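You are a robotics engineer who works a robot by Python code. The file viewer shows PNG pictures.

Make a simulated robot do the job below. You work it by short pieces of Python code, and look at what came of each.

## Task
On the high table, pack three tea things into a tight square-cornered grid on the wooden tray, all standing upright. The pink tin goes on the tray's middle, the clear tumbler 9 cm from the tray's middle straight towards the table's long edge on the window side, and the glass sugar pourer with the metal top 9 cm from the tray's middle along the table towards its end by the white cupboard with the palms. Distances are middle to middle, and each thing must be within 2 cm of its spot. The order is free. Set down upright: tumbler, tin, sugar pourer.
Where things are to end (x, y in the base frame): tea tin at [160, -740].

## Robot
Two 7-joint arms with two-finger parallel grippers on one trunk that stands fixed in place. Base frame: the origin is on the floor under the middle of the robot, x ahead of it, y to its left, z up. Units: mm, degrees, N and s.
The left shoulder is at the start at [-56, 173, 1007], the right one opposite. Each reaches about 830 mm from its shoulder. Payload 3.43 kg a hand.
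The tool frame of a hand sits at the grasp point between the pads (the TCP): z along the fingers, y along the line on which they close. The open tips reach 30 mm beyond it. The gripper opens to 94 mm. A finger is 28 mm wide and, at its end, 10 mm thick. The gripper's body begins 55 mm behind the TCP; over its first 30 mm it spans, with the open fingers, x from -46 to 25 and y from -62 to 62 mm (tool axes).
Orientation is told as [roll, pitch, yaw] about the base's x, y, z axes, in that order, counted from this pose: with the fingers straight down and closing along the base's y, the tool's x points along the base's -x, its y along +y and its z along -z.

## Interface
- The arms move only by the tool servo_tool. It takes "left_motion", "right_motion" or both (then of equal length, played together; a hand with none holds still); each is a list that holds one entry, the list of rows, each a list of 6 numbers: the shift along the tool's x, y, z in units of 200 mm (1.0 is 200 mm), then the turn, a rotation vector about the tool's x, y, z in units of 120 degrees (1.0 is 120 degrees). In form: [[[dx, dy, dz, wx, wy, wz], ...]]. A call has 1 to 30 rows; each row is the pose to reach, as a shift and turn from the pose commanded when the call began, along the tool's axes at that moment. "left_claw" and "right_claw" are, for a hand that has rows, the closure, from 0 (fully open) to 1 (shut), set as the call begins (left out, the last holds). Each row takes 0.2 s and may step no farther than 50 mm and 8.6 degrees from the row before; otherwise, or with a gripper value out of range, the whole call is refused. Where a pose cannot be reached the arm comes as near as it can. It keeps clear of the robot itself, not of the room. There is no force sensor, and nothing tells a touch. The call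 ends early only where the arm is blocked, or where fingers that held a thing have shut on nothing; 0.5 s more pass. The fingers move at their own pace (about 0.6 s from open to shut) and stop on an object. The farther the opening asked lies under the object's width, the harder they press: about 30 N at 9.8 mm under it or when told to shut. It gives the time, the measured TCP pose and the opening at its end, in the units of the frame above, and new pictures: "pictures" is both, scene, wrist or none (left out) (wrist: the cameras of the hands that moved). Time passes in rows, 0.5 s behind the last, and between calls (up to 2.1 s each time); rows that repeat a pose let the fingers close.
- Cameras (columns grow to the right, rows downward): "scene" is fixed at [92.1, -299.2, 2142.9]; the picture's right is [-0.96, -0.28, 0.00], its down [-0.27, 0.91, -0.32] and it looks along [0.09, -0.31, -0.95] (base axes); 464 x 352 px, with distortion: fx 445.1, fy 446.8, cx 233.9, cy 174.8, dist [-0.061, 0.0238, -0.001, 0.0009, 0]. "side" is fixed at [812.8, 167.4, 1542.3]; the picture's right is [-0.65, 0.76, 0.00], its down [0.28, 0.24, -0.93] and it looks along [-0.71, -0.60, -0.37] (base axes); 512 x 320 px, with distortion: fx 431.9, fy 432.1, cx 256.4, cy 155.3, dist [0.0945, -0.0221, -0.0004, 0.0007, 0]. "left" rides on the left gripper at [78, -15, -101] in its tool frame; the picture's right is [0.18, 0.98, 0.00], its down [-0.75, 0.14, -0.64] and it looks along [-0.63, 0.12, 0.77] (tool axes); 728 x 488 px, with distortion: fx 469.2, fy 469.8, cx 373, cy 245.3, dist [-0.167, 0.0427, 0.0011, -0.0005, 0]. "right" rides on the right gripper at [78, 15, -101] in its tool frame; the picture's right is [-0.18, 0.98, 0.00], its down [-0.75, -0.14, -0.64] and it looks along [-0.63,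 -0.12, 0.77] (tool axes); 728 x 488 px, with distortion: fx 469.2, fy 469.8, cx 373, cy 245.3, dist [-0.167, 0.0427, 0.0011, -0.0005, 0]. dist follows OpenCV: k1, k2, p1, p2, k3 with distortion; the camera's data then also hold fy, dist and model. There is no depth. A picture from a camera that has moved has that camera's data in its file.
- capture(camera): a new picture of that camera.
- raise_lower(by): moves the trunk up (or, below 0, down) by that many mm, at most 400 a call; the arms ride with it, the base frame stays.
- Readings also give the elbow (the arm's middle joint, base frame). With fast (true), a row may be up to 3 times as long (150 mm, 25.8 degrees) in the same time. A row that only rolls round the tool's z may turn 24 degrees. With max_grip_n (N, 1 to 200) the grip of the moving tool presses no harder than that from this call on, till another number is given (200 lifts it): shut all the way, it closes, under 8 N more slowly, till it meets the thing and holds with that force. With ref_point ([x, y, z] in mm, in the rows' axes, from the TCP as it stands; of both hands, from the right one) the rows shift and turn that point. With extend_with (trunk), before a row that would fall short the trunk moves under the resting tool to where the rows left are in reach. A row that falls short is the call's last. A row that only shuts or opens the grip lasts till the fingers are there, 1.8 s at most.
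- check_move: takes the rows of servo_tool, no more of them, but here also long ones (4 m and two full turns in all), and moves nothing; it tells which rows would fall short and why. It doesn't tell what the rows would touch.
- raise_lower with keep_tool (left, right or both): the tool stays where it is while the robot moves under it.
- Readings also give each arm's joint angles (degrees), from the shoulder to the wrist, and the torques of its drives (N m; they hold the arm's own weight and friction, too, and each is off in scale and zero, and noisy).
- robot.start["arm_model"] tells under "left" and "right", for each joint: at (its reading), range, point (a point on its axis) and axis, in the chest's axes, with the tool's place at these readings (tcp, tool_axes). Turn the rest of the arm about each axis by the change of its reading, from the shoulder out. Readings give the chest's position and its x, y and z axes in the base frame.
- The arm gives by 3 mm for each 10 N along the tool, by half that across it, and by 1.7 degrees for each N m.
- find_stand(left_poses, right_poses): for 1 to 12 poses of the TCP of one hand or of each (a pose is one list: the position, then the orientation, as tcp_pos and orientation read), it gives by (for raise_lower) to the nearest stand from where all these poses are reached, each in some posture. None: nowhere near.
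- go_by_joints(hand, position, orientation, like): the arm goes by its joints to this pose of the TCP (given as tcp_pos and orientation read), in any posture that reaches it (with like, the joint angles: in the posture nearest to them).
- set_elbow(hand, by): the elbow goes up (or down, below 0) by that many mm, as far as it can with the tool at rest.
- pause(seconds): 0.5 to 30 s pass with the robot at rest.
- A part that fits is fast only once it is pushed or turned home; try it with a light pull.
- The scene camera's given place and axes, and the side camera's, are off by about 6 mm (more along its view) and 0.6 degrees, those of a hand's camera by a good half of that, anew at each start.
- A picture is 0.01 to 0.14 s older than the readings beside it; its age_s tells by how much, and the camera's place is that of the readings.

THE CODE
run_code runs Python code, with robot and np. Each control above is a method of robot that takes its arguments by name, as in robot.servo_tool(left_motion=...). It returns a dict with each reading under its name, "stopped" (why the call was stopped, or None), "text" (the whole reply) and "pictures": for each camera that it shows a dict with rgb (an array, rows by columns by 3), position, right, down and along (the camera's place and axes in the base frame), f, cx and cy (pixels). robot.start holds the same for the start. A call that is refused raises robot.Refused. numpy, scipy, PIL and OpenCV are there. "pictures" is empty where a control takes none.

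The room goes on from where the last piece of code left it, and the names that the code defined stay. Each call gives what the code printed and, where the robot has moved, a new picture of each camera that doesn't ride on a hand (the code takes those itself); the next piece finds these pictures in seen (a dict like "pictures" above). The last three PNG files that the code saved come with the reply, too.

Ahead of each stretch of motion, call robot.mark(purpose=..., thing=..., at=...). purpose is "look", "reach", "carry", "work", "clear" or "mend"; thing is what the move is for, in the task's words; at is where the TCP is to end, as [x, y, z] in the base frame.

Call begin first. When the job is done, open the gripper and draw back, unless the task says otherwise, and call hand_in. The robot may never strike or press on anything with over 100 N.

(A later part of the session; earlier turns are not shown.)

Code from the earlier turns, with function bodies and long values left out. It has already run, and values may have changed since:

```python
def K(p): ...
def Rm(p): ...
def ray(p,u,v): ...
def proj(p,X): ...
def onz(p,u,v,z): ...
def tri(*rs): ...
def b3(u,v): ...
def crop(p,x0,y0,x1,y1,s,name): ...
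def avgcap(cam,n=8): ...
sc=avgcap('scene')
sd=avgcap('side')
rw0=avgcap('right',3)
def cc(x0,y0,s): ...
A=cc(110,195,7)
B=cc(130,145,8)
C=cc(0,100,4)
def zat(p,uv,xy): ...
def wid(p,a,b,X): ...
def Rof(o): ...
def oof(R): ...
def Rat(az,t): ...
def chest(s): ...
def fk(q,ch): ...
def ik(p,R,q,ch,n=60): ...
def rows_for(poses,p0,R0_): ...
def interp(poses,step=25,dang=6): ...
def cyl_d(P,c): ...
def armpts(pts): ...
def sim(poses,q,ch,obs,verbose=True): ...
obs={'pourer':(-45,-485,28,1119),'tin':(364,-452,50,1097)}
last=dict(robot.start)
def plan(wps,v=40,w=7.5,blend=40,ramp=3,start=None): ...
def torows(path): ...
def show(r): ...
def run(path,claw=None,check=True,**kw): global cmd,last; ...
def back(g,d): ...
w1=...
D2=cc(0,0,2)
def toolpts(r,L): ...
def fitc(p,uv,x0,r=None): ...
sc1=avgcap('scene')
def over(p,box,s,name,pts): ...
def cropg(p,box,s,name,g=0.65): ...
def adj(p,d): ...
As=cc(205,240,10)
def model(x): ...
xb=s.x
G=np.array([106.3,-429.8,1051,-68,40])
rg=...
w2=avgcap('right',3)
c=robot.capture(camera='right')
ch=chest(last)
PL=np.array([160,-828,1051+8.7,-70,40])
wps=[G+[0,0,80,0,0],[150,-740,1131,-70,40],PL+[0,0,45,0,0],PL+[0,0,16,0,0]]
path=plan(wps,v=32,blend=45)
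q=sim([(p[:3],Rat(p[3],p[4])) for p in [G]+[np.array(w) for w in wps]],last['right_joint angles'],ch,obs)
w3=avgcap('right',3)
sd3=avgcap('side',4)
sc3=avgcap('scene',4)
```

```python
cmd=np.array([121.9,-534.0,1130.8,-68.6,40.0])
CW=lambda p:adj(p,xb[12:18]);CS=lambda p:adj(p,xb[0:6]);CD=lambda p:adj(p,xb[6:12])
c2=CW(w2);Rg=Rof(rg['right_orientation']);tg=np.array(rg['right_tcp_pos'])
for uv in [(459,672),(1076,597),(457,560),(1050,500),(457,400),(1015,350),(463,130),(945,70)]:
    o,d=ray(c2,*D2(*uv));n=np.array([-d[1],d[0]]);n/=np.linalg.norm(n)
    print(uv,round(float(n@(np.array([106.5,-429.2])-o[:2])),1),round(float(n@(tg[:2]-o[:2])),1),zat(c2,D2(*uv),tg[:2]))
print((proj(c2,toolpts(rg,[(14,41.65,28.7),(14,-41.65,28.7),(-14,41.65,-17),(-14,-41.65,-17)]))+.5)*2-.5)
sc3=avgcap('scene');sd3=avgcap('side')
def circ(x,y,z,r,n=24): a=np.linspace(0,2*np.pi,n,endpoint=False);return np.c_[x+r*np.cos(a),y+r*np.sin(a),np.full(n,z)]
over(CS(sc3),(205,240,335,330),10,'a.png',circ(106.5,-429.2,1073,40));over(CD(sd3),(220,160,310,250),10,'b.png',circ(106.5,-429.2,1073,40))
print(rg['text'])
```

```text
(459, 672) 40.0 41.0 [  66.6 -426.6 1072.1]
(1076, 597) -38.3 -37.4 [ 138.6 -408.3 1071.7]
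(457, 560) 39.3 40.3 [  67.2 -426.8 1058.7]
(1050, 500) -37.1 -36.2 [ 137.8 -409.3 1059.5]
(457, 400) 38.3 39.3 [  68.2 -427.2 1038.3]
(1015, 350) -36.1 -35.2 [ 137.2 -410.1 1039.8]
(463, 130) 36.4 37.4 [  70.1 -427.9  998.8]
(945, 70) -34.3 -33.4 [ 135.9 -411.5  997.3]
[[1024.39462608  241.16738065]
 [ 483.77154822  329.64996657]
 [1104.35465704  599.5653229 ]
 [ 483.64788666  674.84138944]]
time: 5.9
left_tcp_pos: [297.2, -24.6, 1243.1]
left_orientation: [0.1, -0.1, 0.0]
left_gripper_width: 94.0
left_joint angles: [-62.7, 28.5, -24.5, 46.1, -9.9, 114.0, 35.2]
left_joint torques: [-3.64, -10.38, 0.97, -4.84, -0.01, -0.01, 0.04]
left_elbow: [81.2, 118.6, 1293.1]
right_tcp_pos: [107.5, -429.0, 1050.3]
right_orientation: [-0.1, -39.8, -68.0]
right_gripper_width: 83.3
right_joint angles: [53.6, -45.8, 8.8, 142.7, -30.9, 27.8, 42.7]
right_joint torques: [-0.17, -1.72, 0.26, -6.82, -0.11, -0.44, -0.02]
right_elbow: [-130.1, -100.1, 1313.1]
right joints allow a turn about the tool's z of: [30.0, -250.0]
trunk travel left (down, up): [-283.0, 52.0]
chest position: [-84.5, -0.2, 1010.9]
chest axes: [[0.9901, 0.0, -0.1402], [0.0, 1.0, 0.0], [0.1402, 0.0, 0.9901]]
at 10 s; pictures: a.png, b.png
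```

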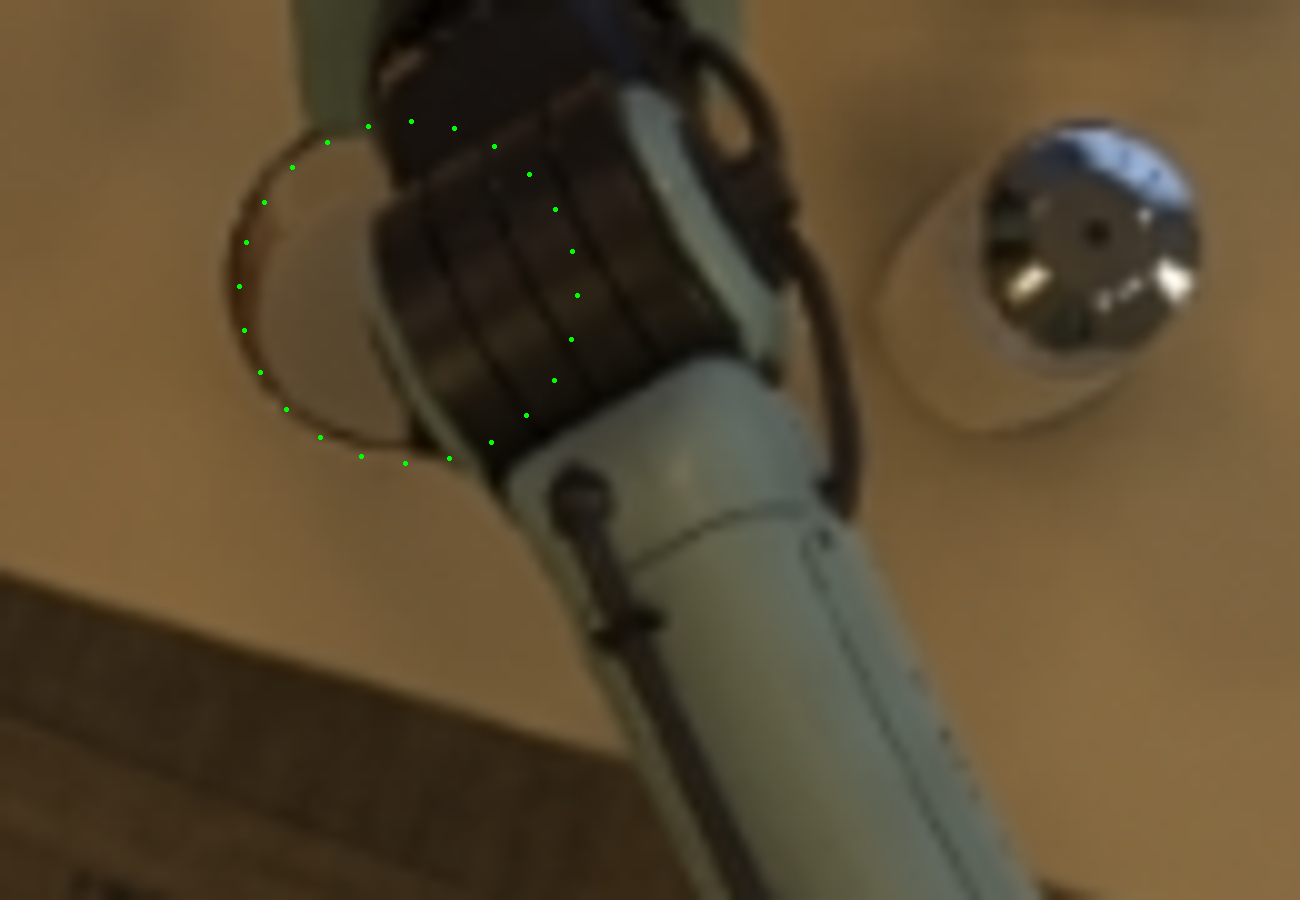

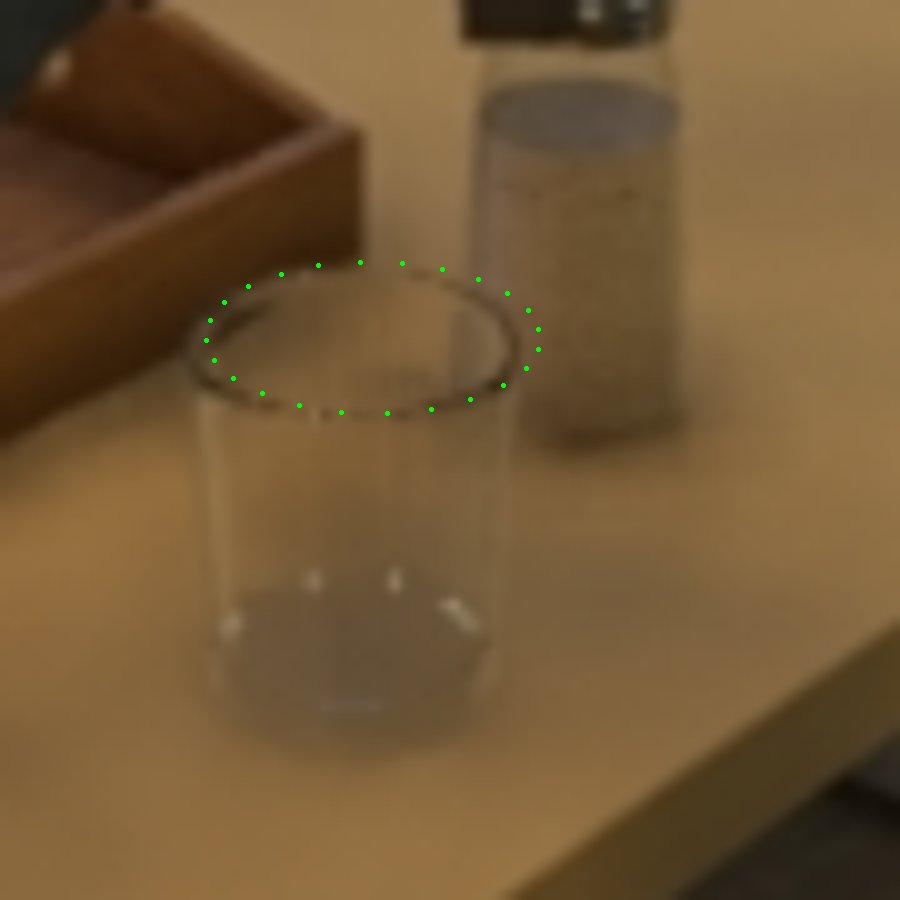

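```python
G=np.array([109.3,-429.8,1050,-68.6,40])
robot.mark(purpose='mend',thing='clear tumbler',at=G[:3].tolist())
path=plan([[106,-421.5,1125,-68.6,40],G],v=24,blend=30);print(path.round())
r=run(path,claw=0,max_grip_n=200)
w2=avgcap('right',3); crop(w2,0,0,728,488,2,'a.png'); cropg(avgcap('scene',4),(205,240,335,330),10,'b.png')
```

```text
[[ 121. -527. 1130.  -69.   40.]
 [ 119. -514. 1130.  -69.   40.]
 [ 116. -494. 1129.  -69.   40.]
 [ 113. -470. 1128.  -69.   40.]
 [ 110. -446. 1126.  -69.   40.]
 [ 107. -427. 1114.  -69.   40.]
 [ 108. -425. 1091.  -69.   40.]
 [ 108. -428. 1070.  -69.   40.]
 [ 109. -429. 1057.  -69.   40.]
 [ 109. -430. 1050.  -69.   40.]]
t 12.6 stopped None | tcp [108.6, -432.4, 1050.3] [0.1, -40.0, -68.6] w 93.8 
 q [54.5, -45.2, 9.4, 142.4, -30.7, 27.2, 43.1] elbow [-126.5, -101.4, 1311.3] 
 tq [0.27, -1.47, 0.62, -6.65, -0.2, -0.59, 0.05] chest [-84.4, -0.2, 1010.9] cmd [ 109.3 -429.8 1050.   -68.6   40. ]
at 13 s; pictures: scene, side, a.png, b.png
```

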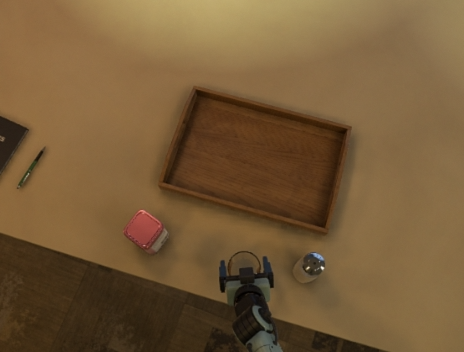

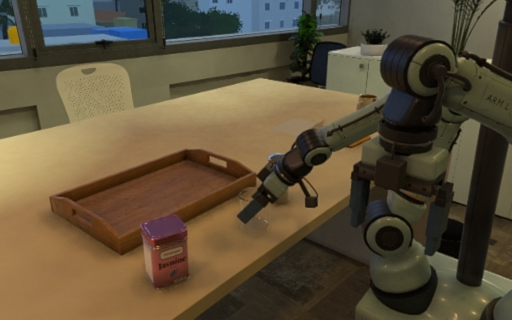

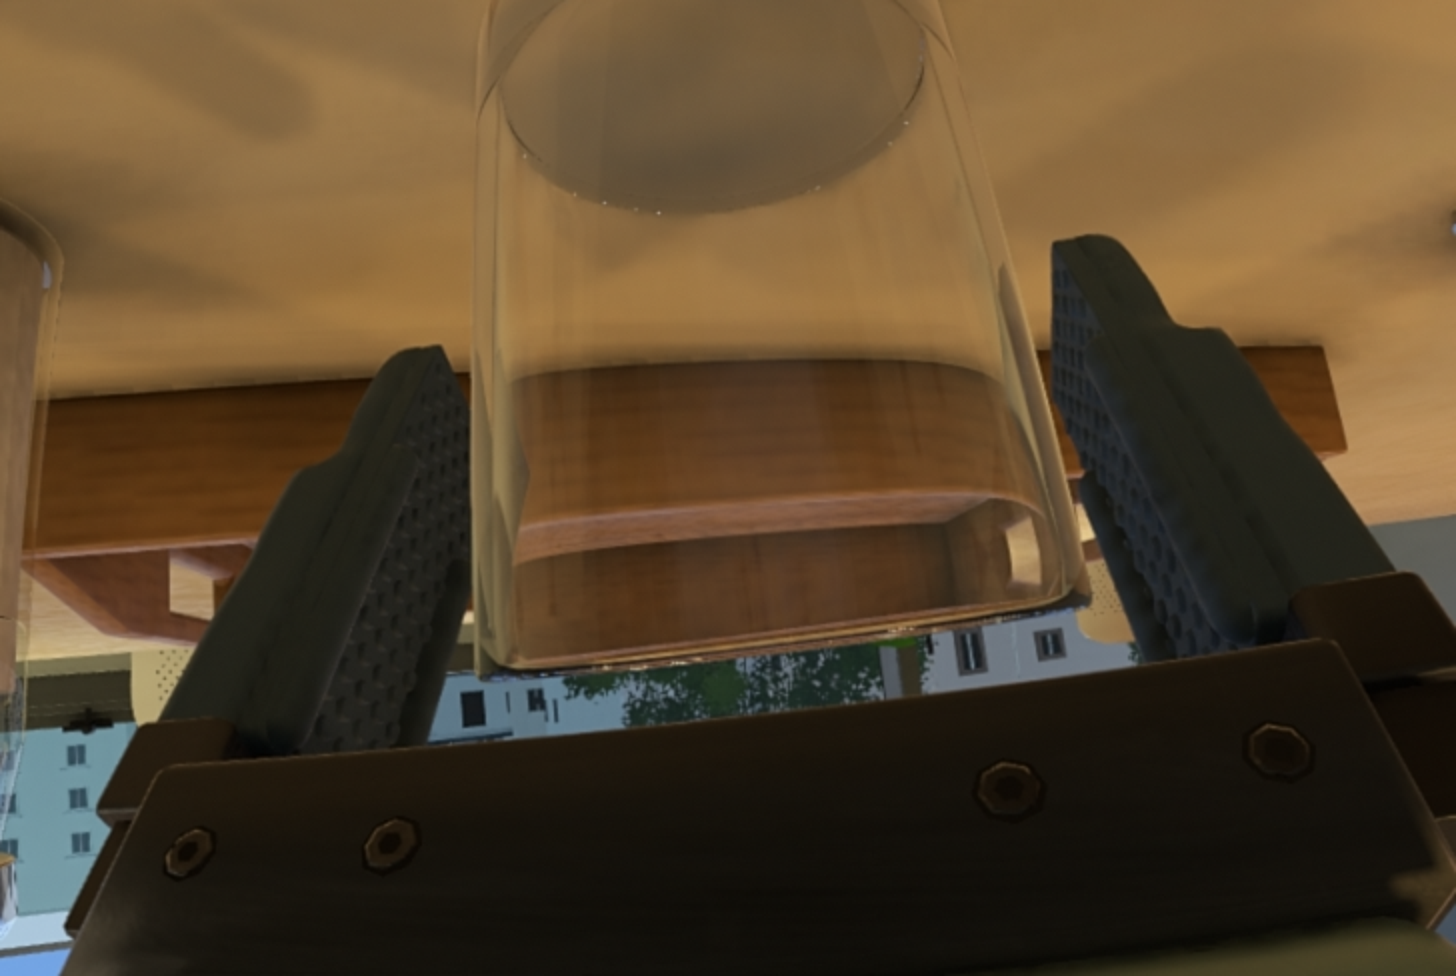

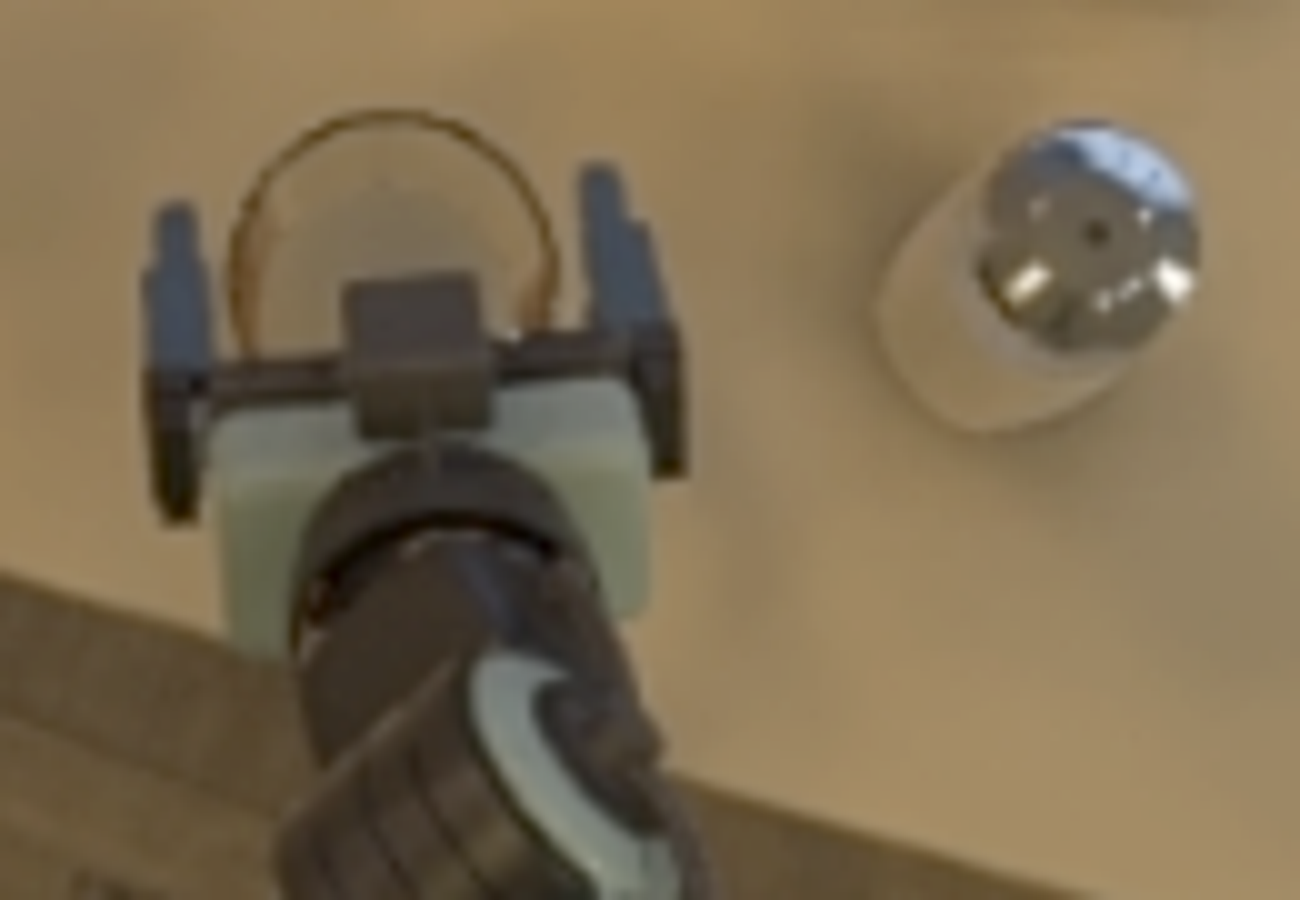

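```python
cmd=np.array([108.6,-432.4,1050.3,-68.6,40]);G=cmd.copy()
r=run([G,G],claw=1,check=False); rg=r
w2=robot.capture(camera='right')['pictures']['right']; crop(w2,0,0,728,488,2,'a.png')
```

```text
t 13.3 stopped None | tcp [108.9, -432.1, 1050.5] [-0.1, -40.2, -68.5] w 82.2 
 q [54.7, -45.2, 9.6, 142.4, -30.7, 27.2, 43.1] elbow [-126.5, -101.4, 1311.3] 
 tq [0.44, -1.53, 0.56, -6.95, -0.19, -0.5, 0.07] chest [-84.4, -0.2, 1010.9] cmd [ 108.6 -432.4 1050.3  -68.6   40. ]
at 13 s; pictures: scene, side, a.png
```

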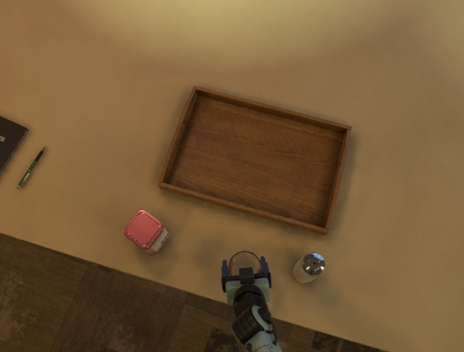

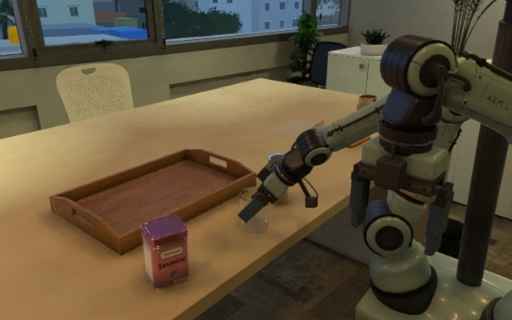

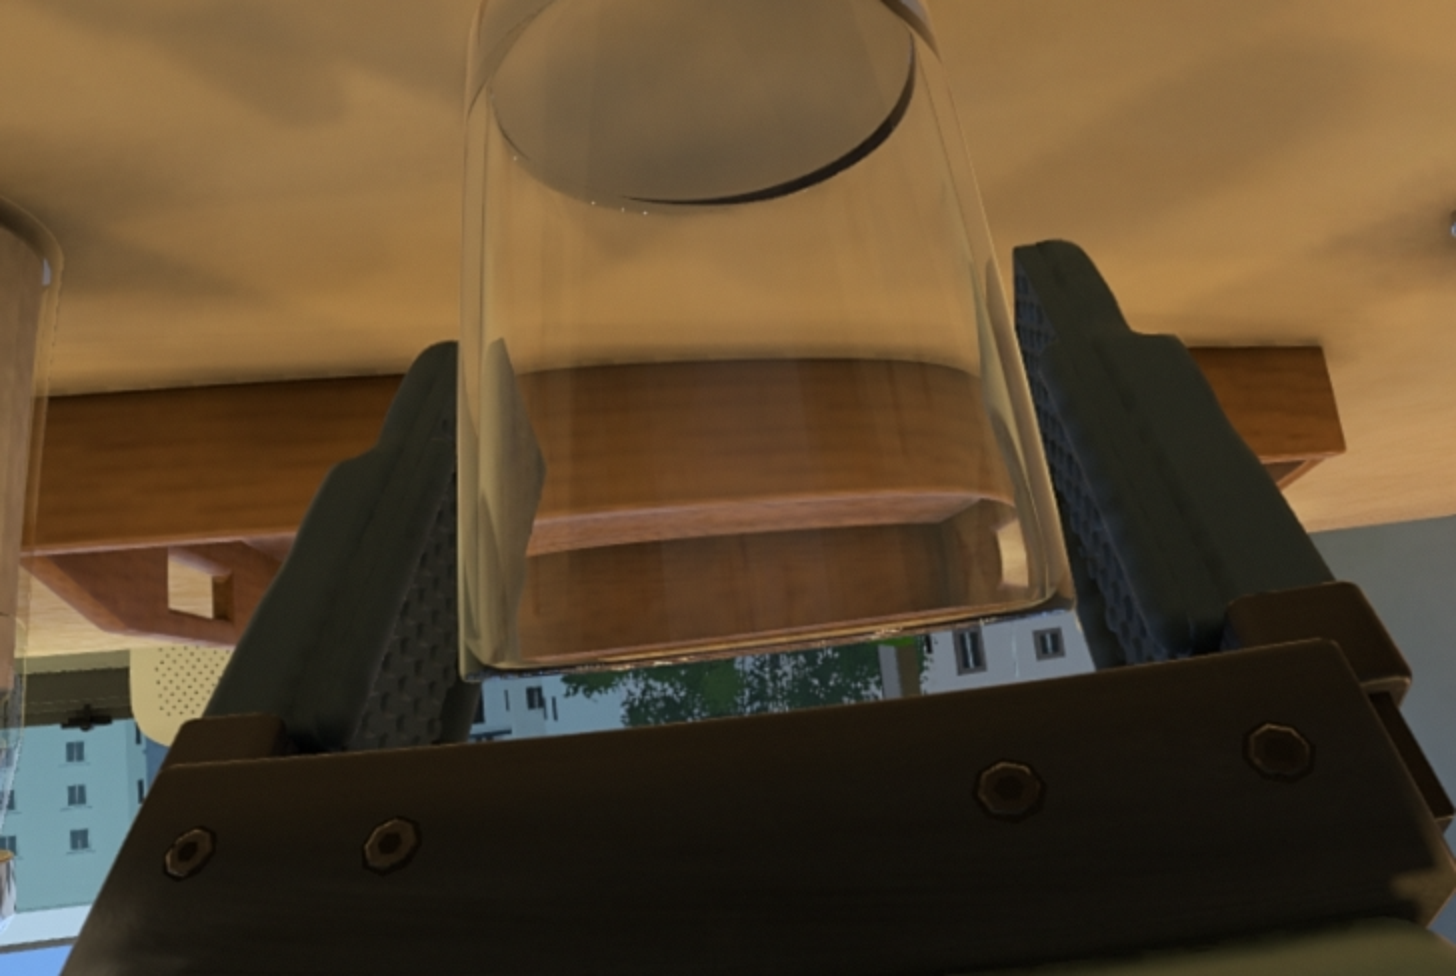

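```python
PL=np.array([160,-828,1050.3+8.7,-70,40])
robot.mark(purpose='carry',thing='clear tumbler',at=PL[:3].tolist())
r=run([G+[0,0,z,0,0] for z in (2,5,10,15)],check=False)
w3=robot.capture(camera='right')['pictures']['right']; crop(w3,0,0,728,488,2,'a.png');cropg(avgcap('side',4),(220,160,310,250),10,'b.png')
```

```text
t 14.5 stopped None | tcp [108.3, -430.6, 1064.8] [0.1, -40.0, -68.6] w 82.2 
 q [52.9, -46.3, 8.8, 140.3, -29.6, 30.7, 41.7] elbow [-138.5, -98.8, 1313.3] 
 tq [-0.27, -2.73, 0.46, -8.42, -0.24, -0.7, -0.05] chest [-84.5, -0.2, 1010.9] cmd [ 108.6 -432.4 1065.3  -68.6   40. ]
at 15 s; pictures: scene, side, a.png, b.png
```

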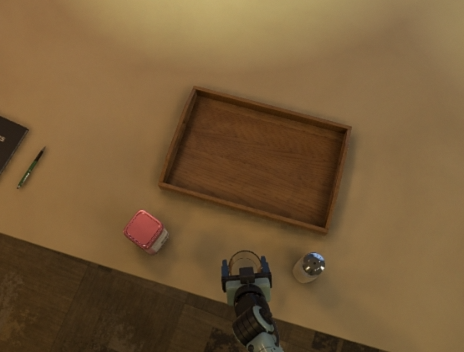

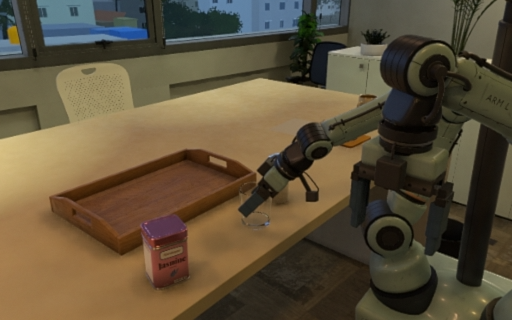

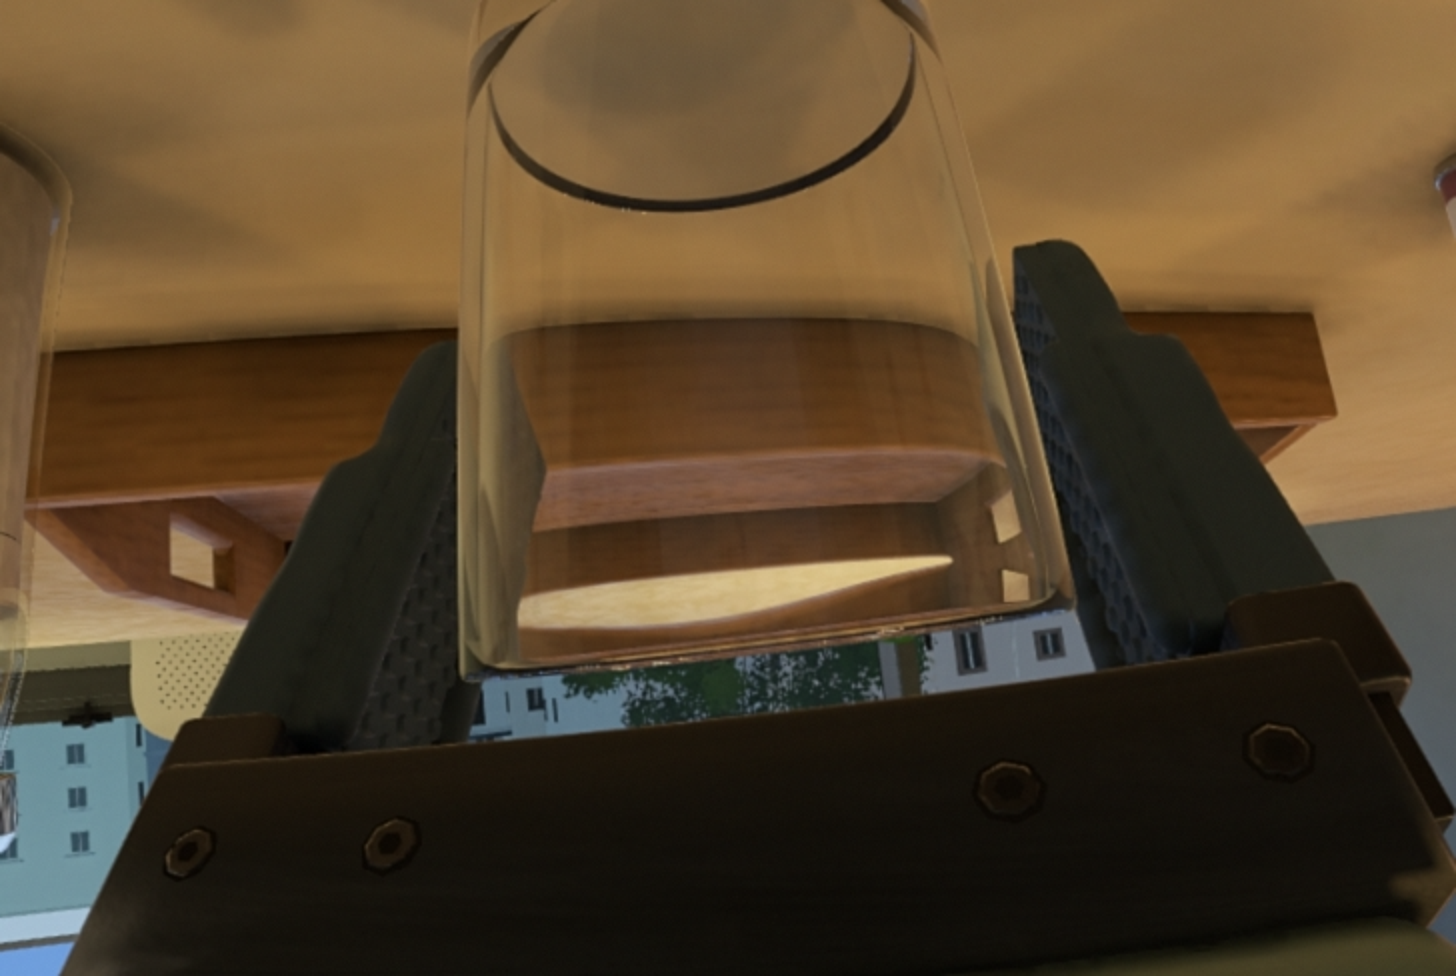

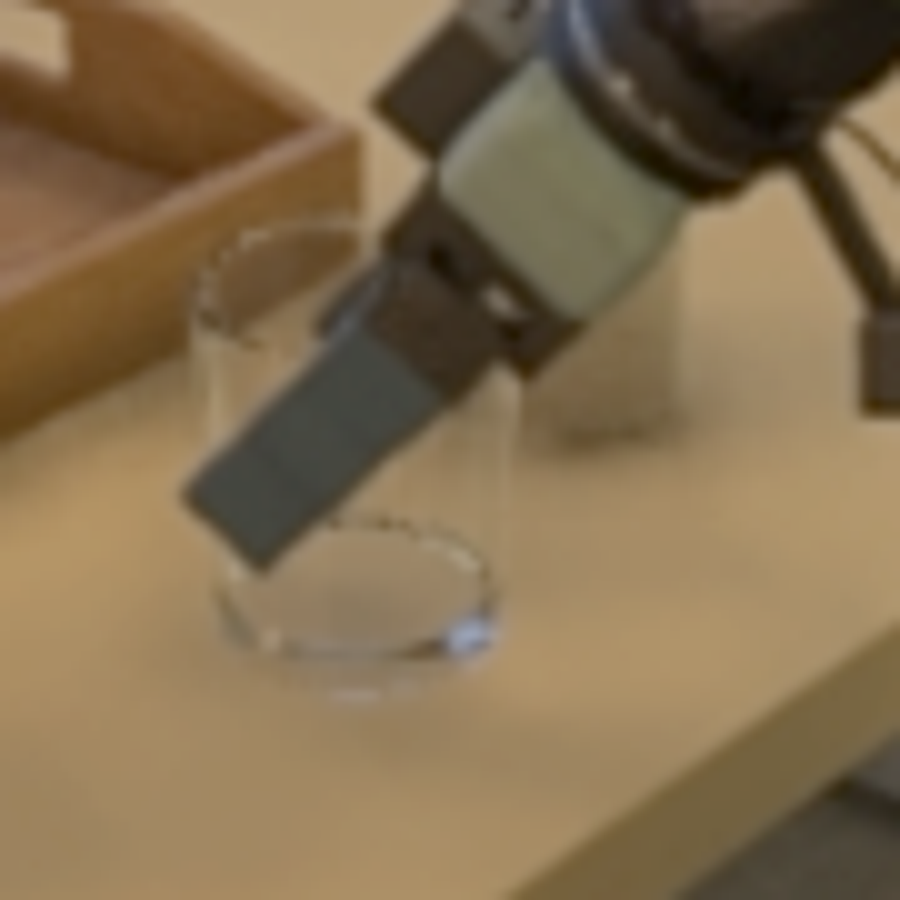

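```python
wps=[G+[0,0,72,0,0],[150,-740,1122,-70,40],PL+[0,0,42,0,0],PL+[0,0,8,0,0]]
path=plan(wps,v=28,blend=45,ramp=5);print(len(path))
r=run(path)
w3=robot.capture(camera='right')['pictures']['right']; crop(w3,0,0,728,488,2,'a.png'); sd3=avgcap('side',4);sc3=avgcap('scene',4)
cropg(sd3,(60,90,330,245),5,'b.png');over(CS(sc3),(150,78,360,242),6,'c.png',circ(160,-828,1073+16.7,40))
```

```text
22
t 19.3 stopped None | tcp [160.3, -825.7, 1066.9] [0.1, -40.1, -70.0] w 82.2 
 q [55.9, 26.2, -30.8, 47.6, 27.1, 48.5, -13.8] elbow [53.0, -412.0, 1201.8] 
 tq [0.11, -19.34, -1.86, -7.95, 0.27, -1.0, 0.0] chest [-84.5, -0.5, 1010.9] cmd [ 160. -828. 1067.  -70.   40.]
at 19 s; pictures: scene, side, a.png, b.png, c.png
```

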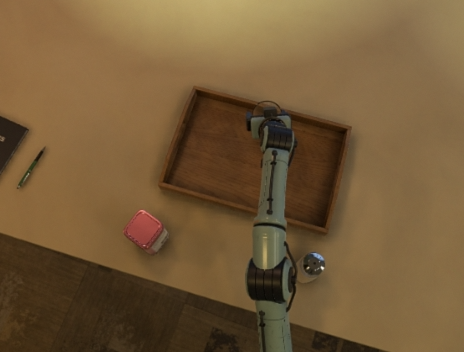

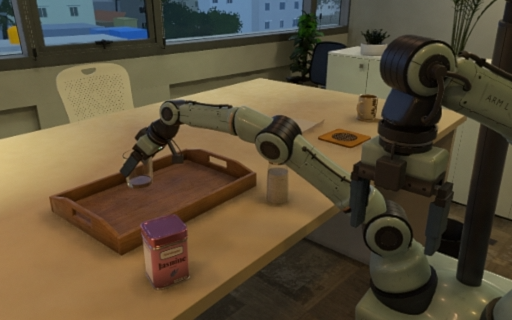

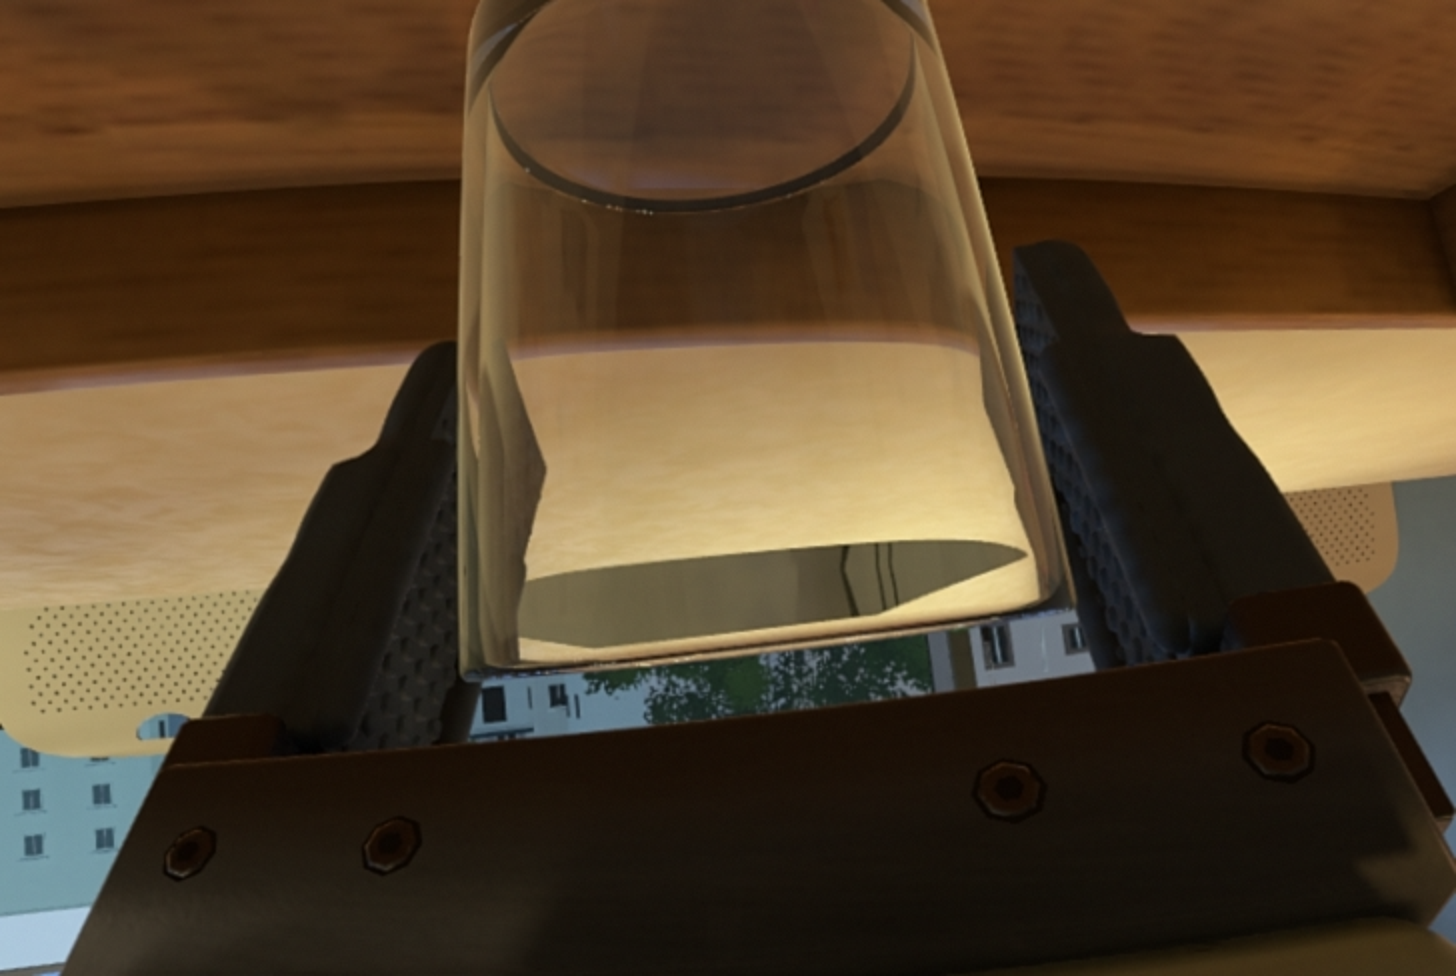

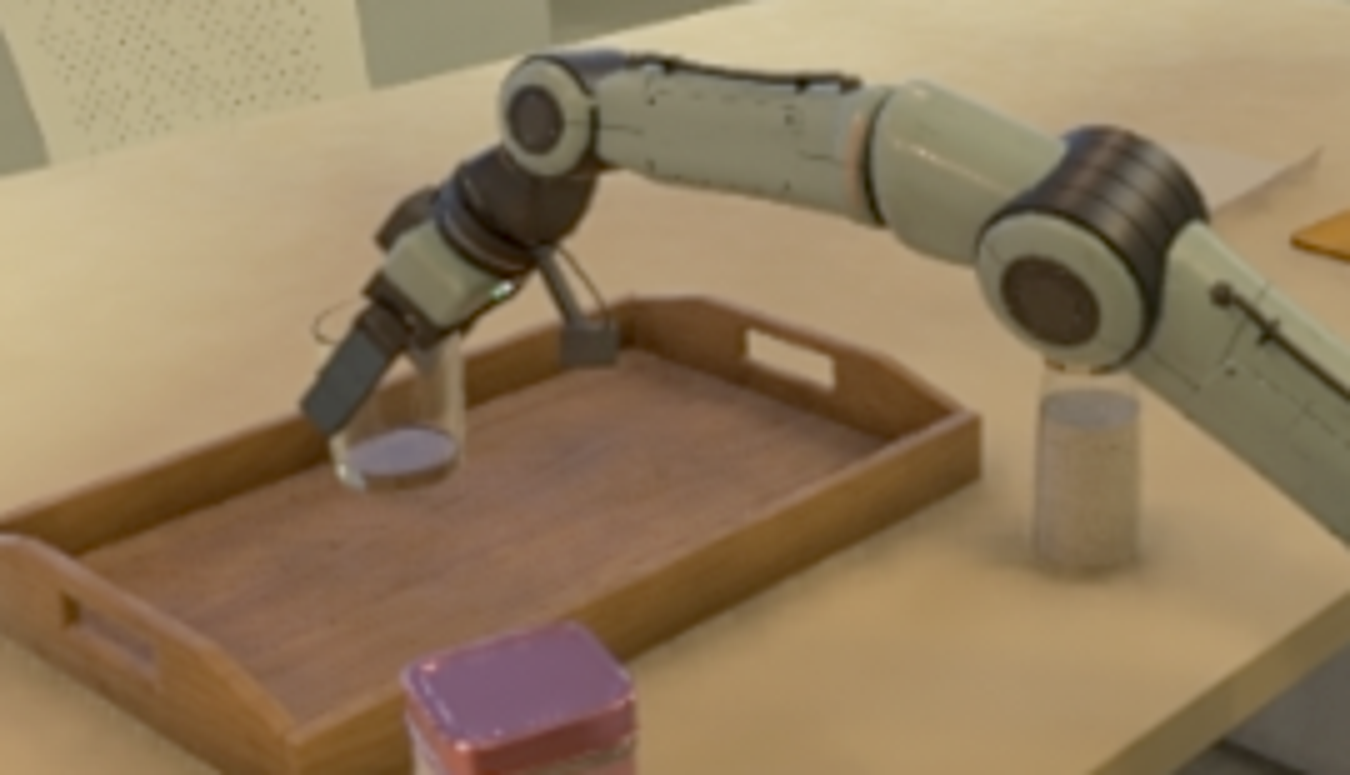

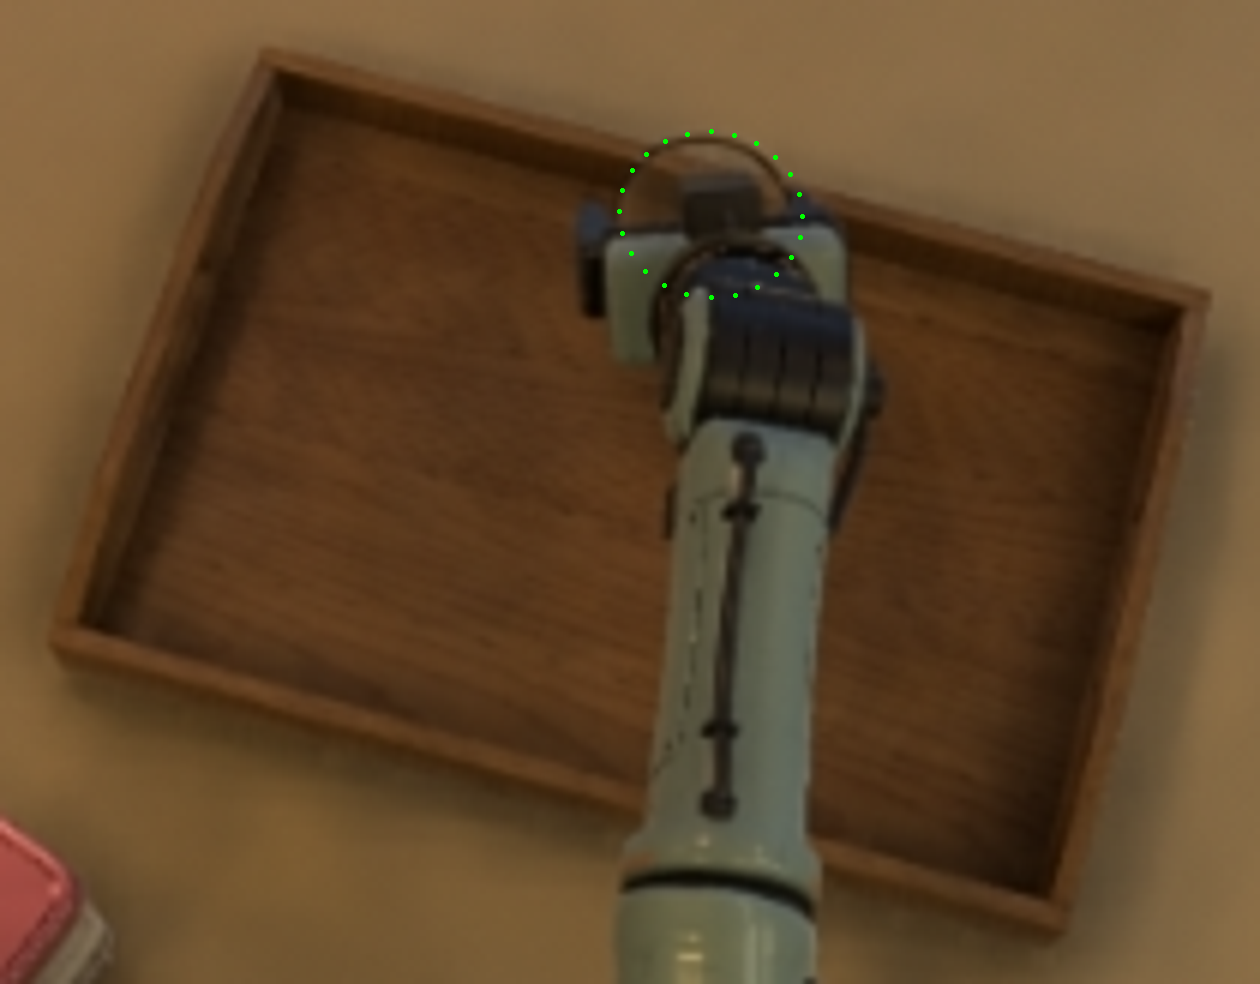

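```python
E=cmd+[-2.5,-3,-9,0,0]
r=run([cmd+(E-cmd)*np.array([a,a,b,0,0]) for a,b in((.6,.4),(1,.75),(1,1))],check=False)
w3=robot.capture(camera='right')['pictures']['right']; cropg(w3,(0,0,728,488),2,'a.png'); cropg(avgcap('side',4),(100,130,200,210),10,'b.png')
```

```text
t 20.2 stopped None | tcp [157.5, -828.9, 1058.8] [0.0, -40.2, -69.9] w 82.2 
 q [56.4, 26.6, -30.3, 48.3, 27.7, 47.4, -14.6] elbow [53.6, -409.4, 1198.5] 
 tq [1.21, -17.12, -1.87, -6.96, 0.16, -0.58, 0.04] chest [-84.4, 0.0, 1011.0] cmd [ 157.5 -831.  1058.   -70.    40. ]
at 20 s; pictures: scene, side, a.png, b.png
```

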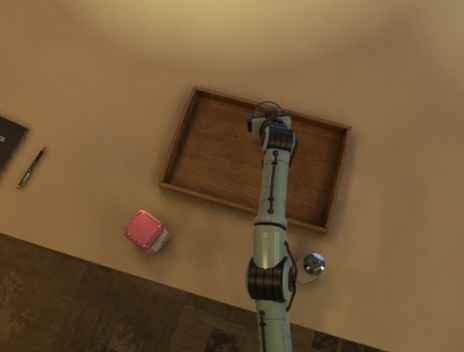

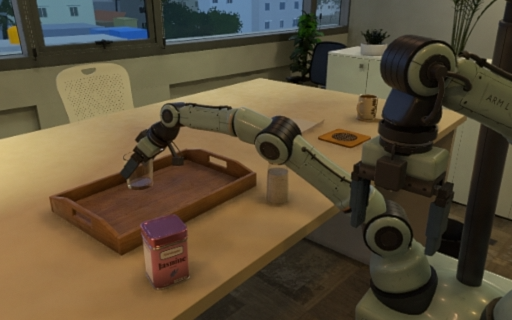

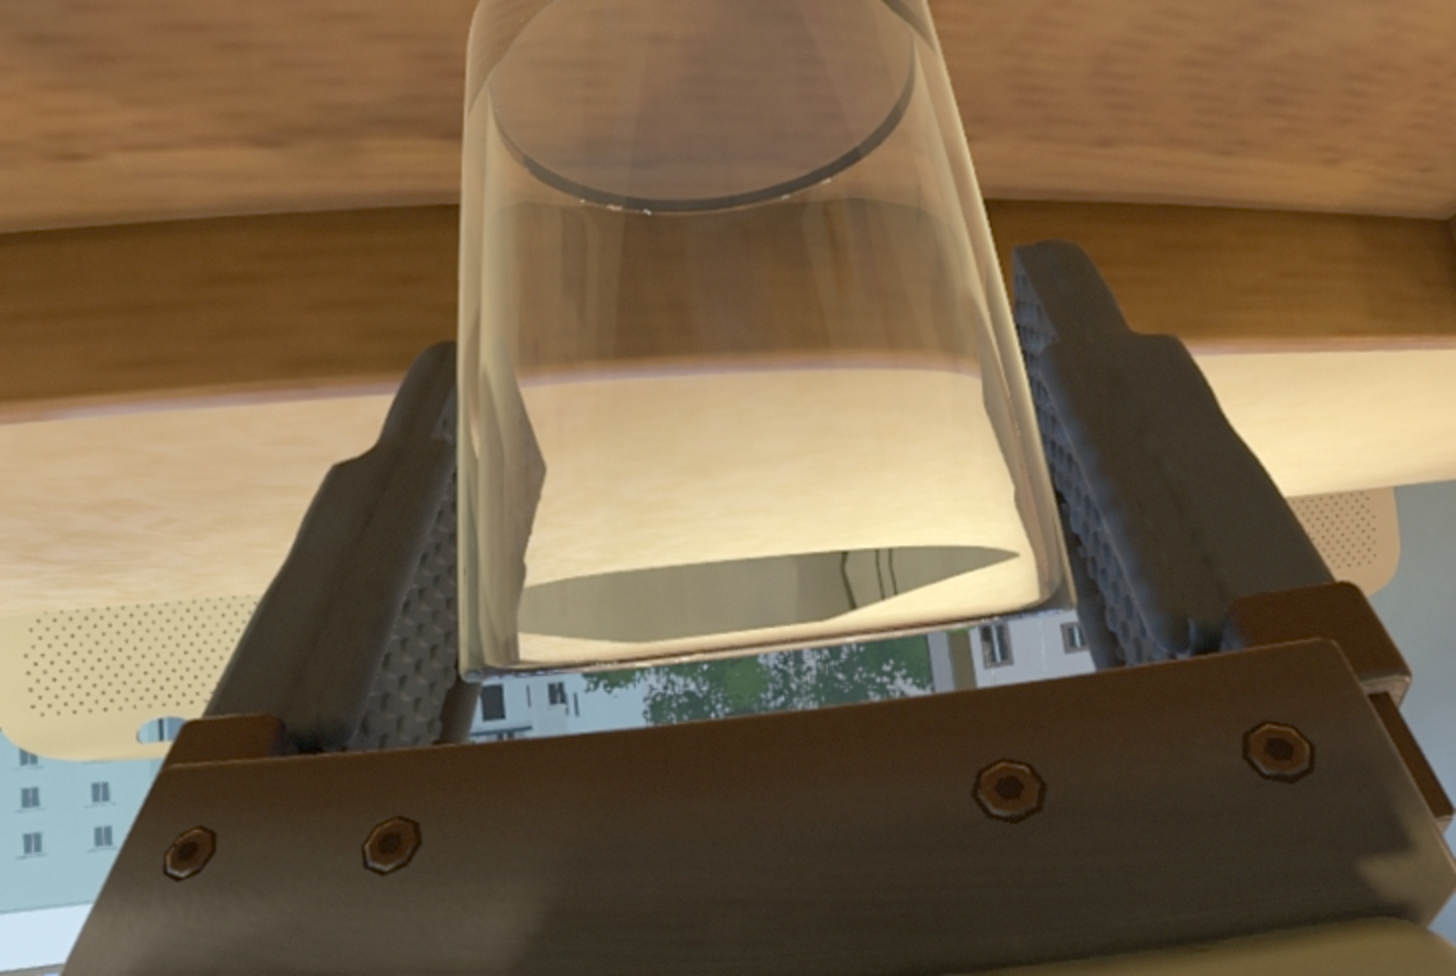

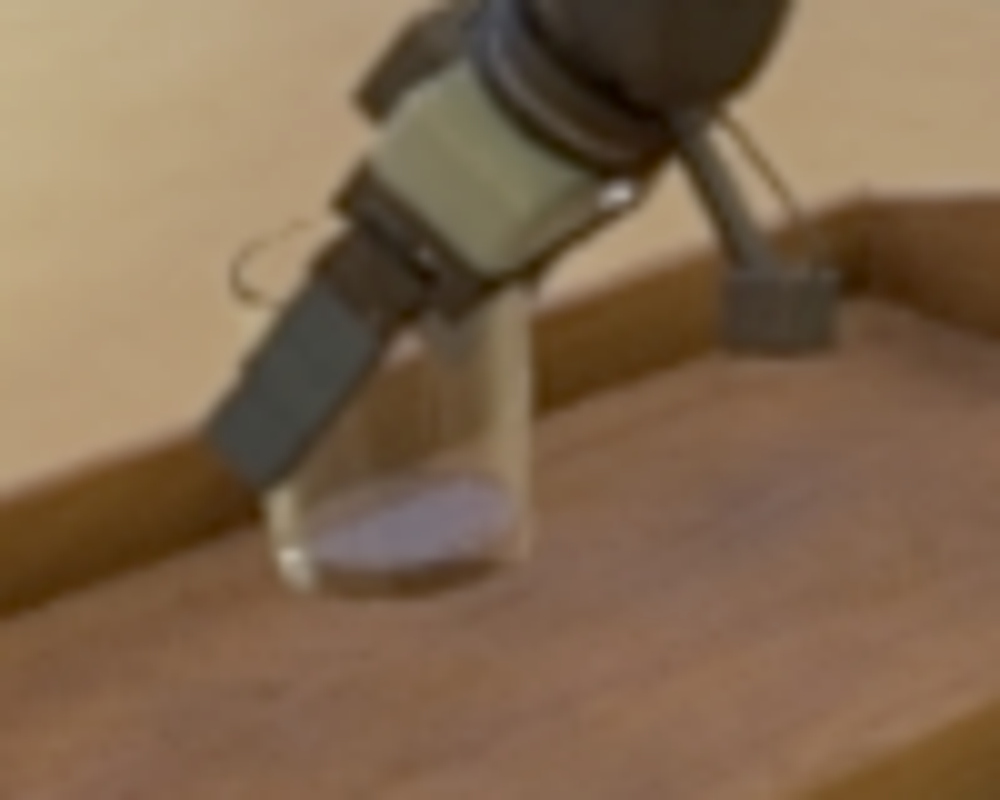

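```python
def rsq(x,y,z,yaw,h,rc=9,n=5):
    P=[]
    for k in range(4):
        a0=k*np.pi/2; c=(h-rc)*np.sqrt(2)*np.array([np.cos(a0+np.pi/4),np.sin(a0+np.pi/4)])
        for a in np.linspace(a0,a0+np.pi/2,n):P.append(c+rc*np.array([np.cos(a),np.sin(a)]))
        for u in(-.5,0,.5):P.append(h*np.array([np.cos(a0),np.sin(a0)])+u*(h-rc)*np.array([-np.sin(a0),np.cos(a0)]))
    P=np.array(P);c,s_=np.cos(np.radians(yaw)),np.sin(np.radians(yaw))
    return np.c_[x+c*P[:,0]-s_*P[:,1],y+s_*P[:,0]+c*P[:,1],np.full(len(P),z)]
print(tri(ray(CS(sc),*A(233,237)),ray(CD(sd),*B(271,654))))
print([onz(CS(sc),*A(*q),1094.5).round(1) for q in[(218,85),(385,213),(250,390),(80,258)]])
print([onz(CW(rw0),*C(*q),982).round(1) for q in[(720,217),(940,237),(998,310),(998,450)]])
print('pourer',tri(ray(CS(sc1),*As(1097,232)),ray(CD(sd),*B(1185,78))),tri(ray(CS(sc1),*As(1097,232)),ray(CW(w1),*D2(108,585))))
TT=np.vstack([rsq(367.5,-446.5,1094.5,-17.5,37),rsq(367.5,-446.5,981,-17.5,37)])
over(CS(sc),(110,195,185,265),10,'a.png',TT);over(CD(sd),(130,205,205,300),10,'b.png',TT);over(CW(rw0),(0,100,300,320),4,'c.png',TT)
```

```text
(array([ 368. , -447.8, 1094.2]), [0.5, 0.5])
[array([ 391. , -496.1, 1094.5]), array([ 320.3, -470.2, 1094.5]), array([ 344.1, -399.9, 1094.5]), array([ 415.5, -425.4, 1094.5])]
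[array([ 325.1, -459.4,  982. ]), array([ 340.4, -412.1,  982. ]), array([ 361. , -405.8,  982. ]), array([ 398. , -419.2,  982. ])]
pourer (array([ -41.2, -481.5, 1114.9]), [0.2, 0.2]) (array([ -41.3, -481.5, 1114.4]), [0.2, 0.2])
at 20 s; pictures: a.png, b.png, c.png
```

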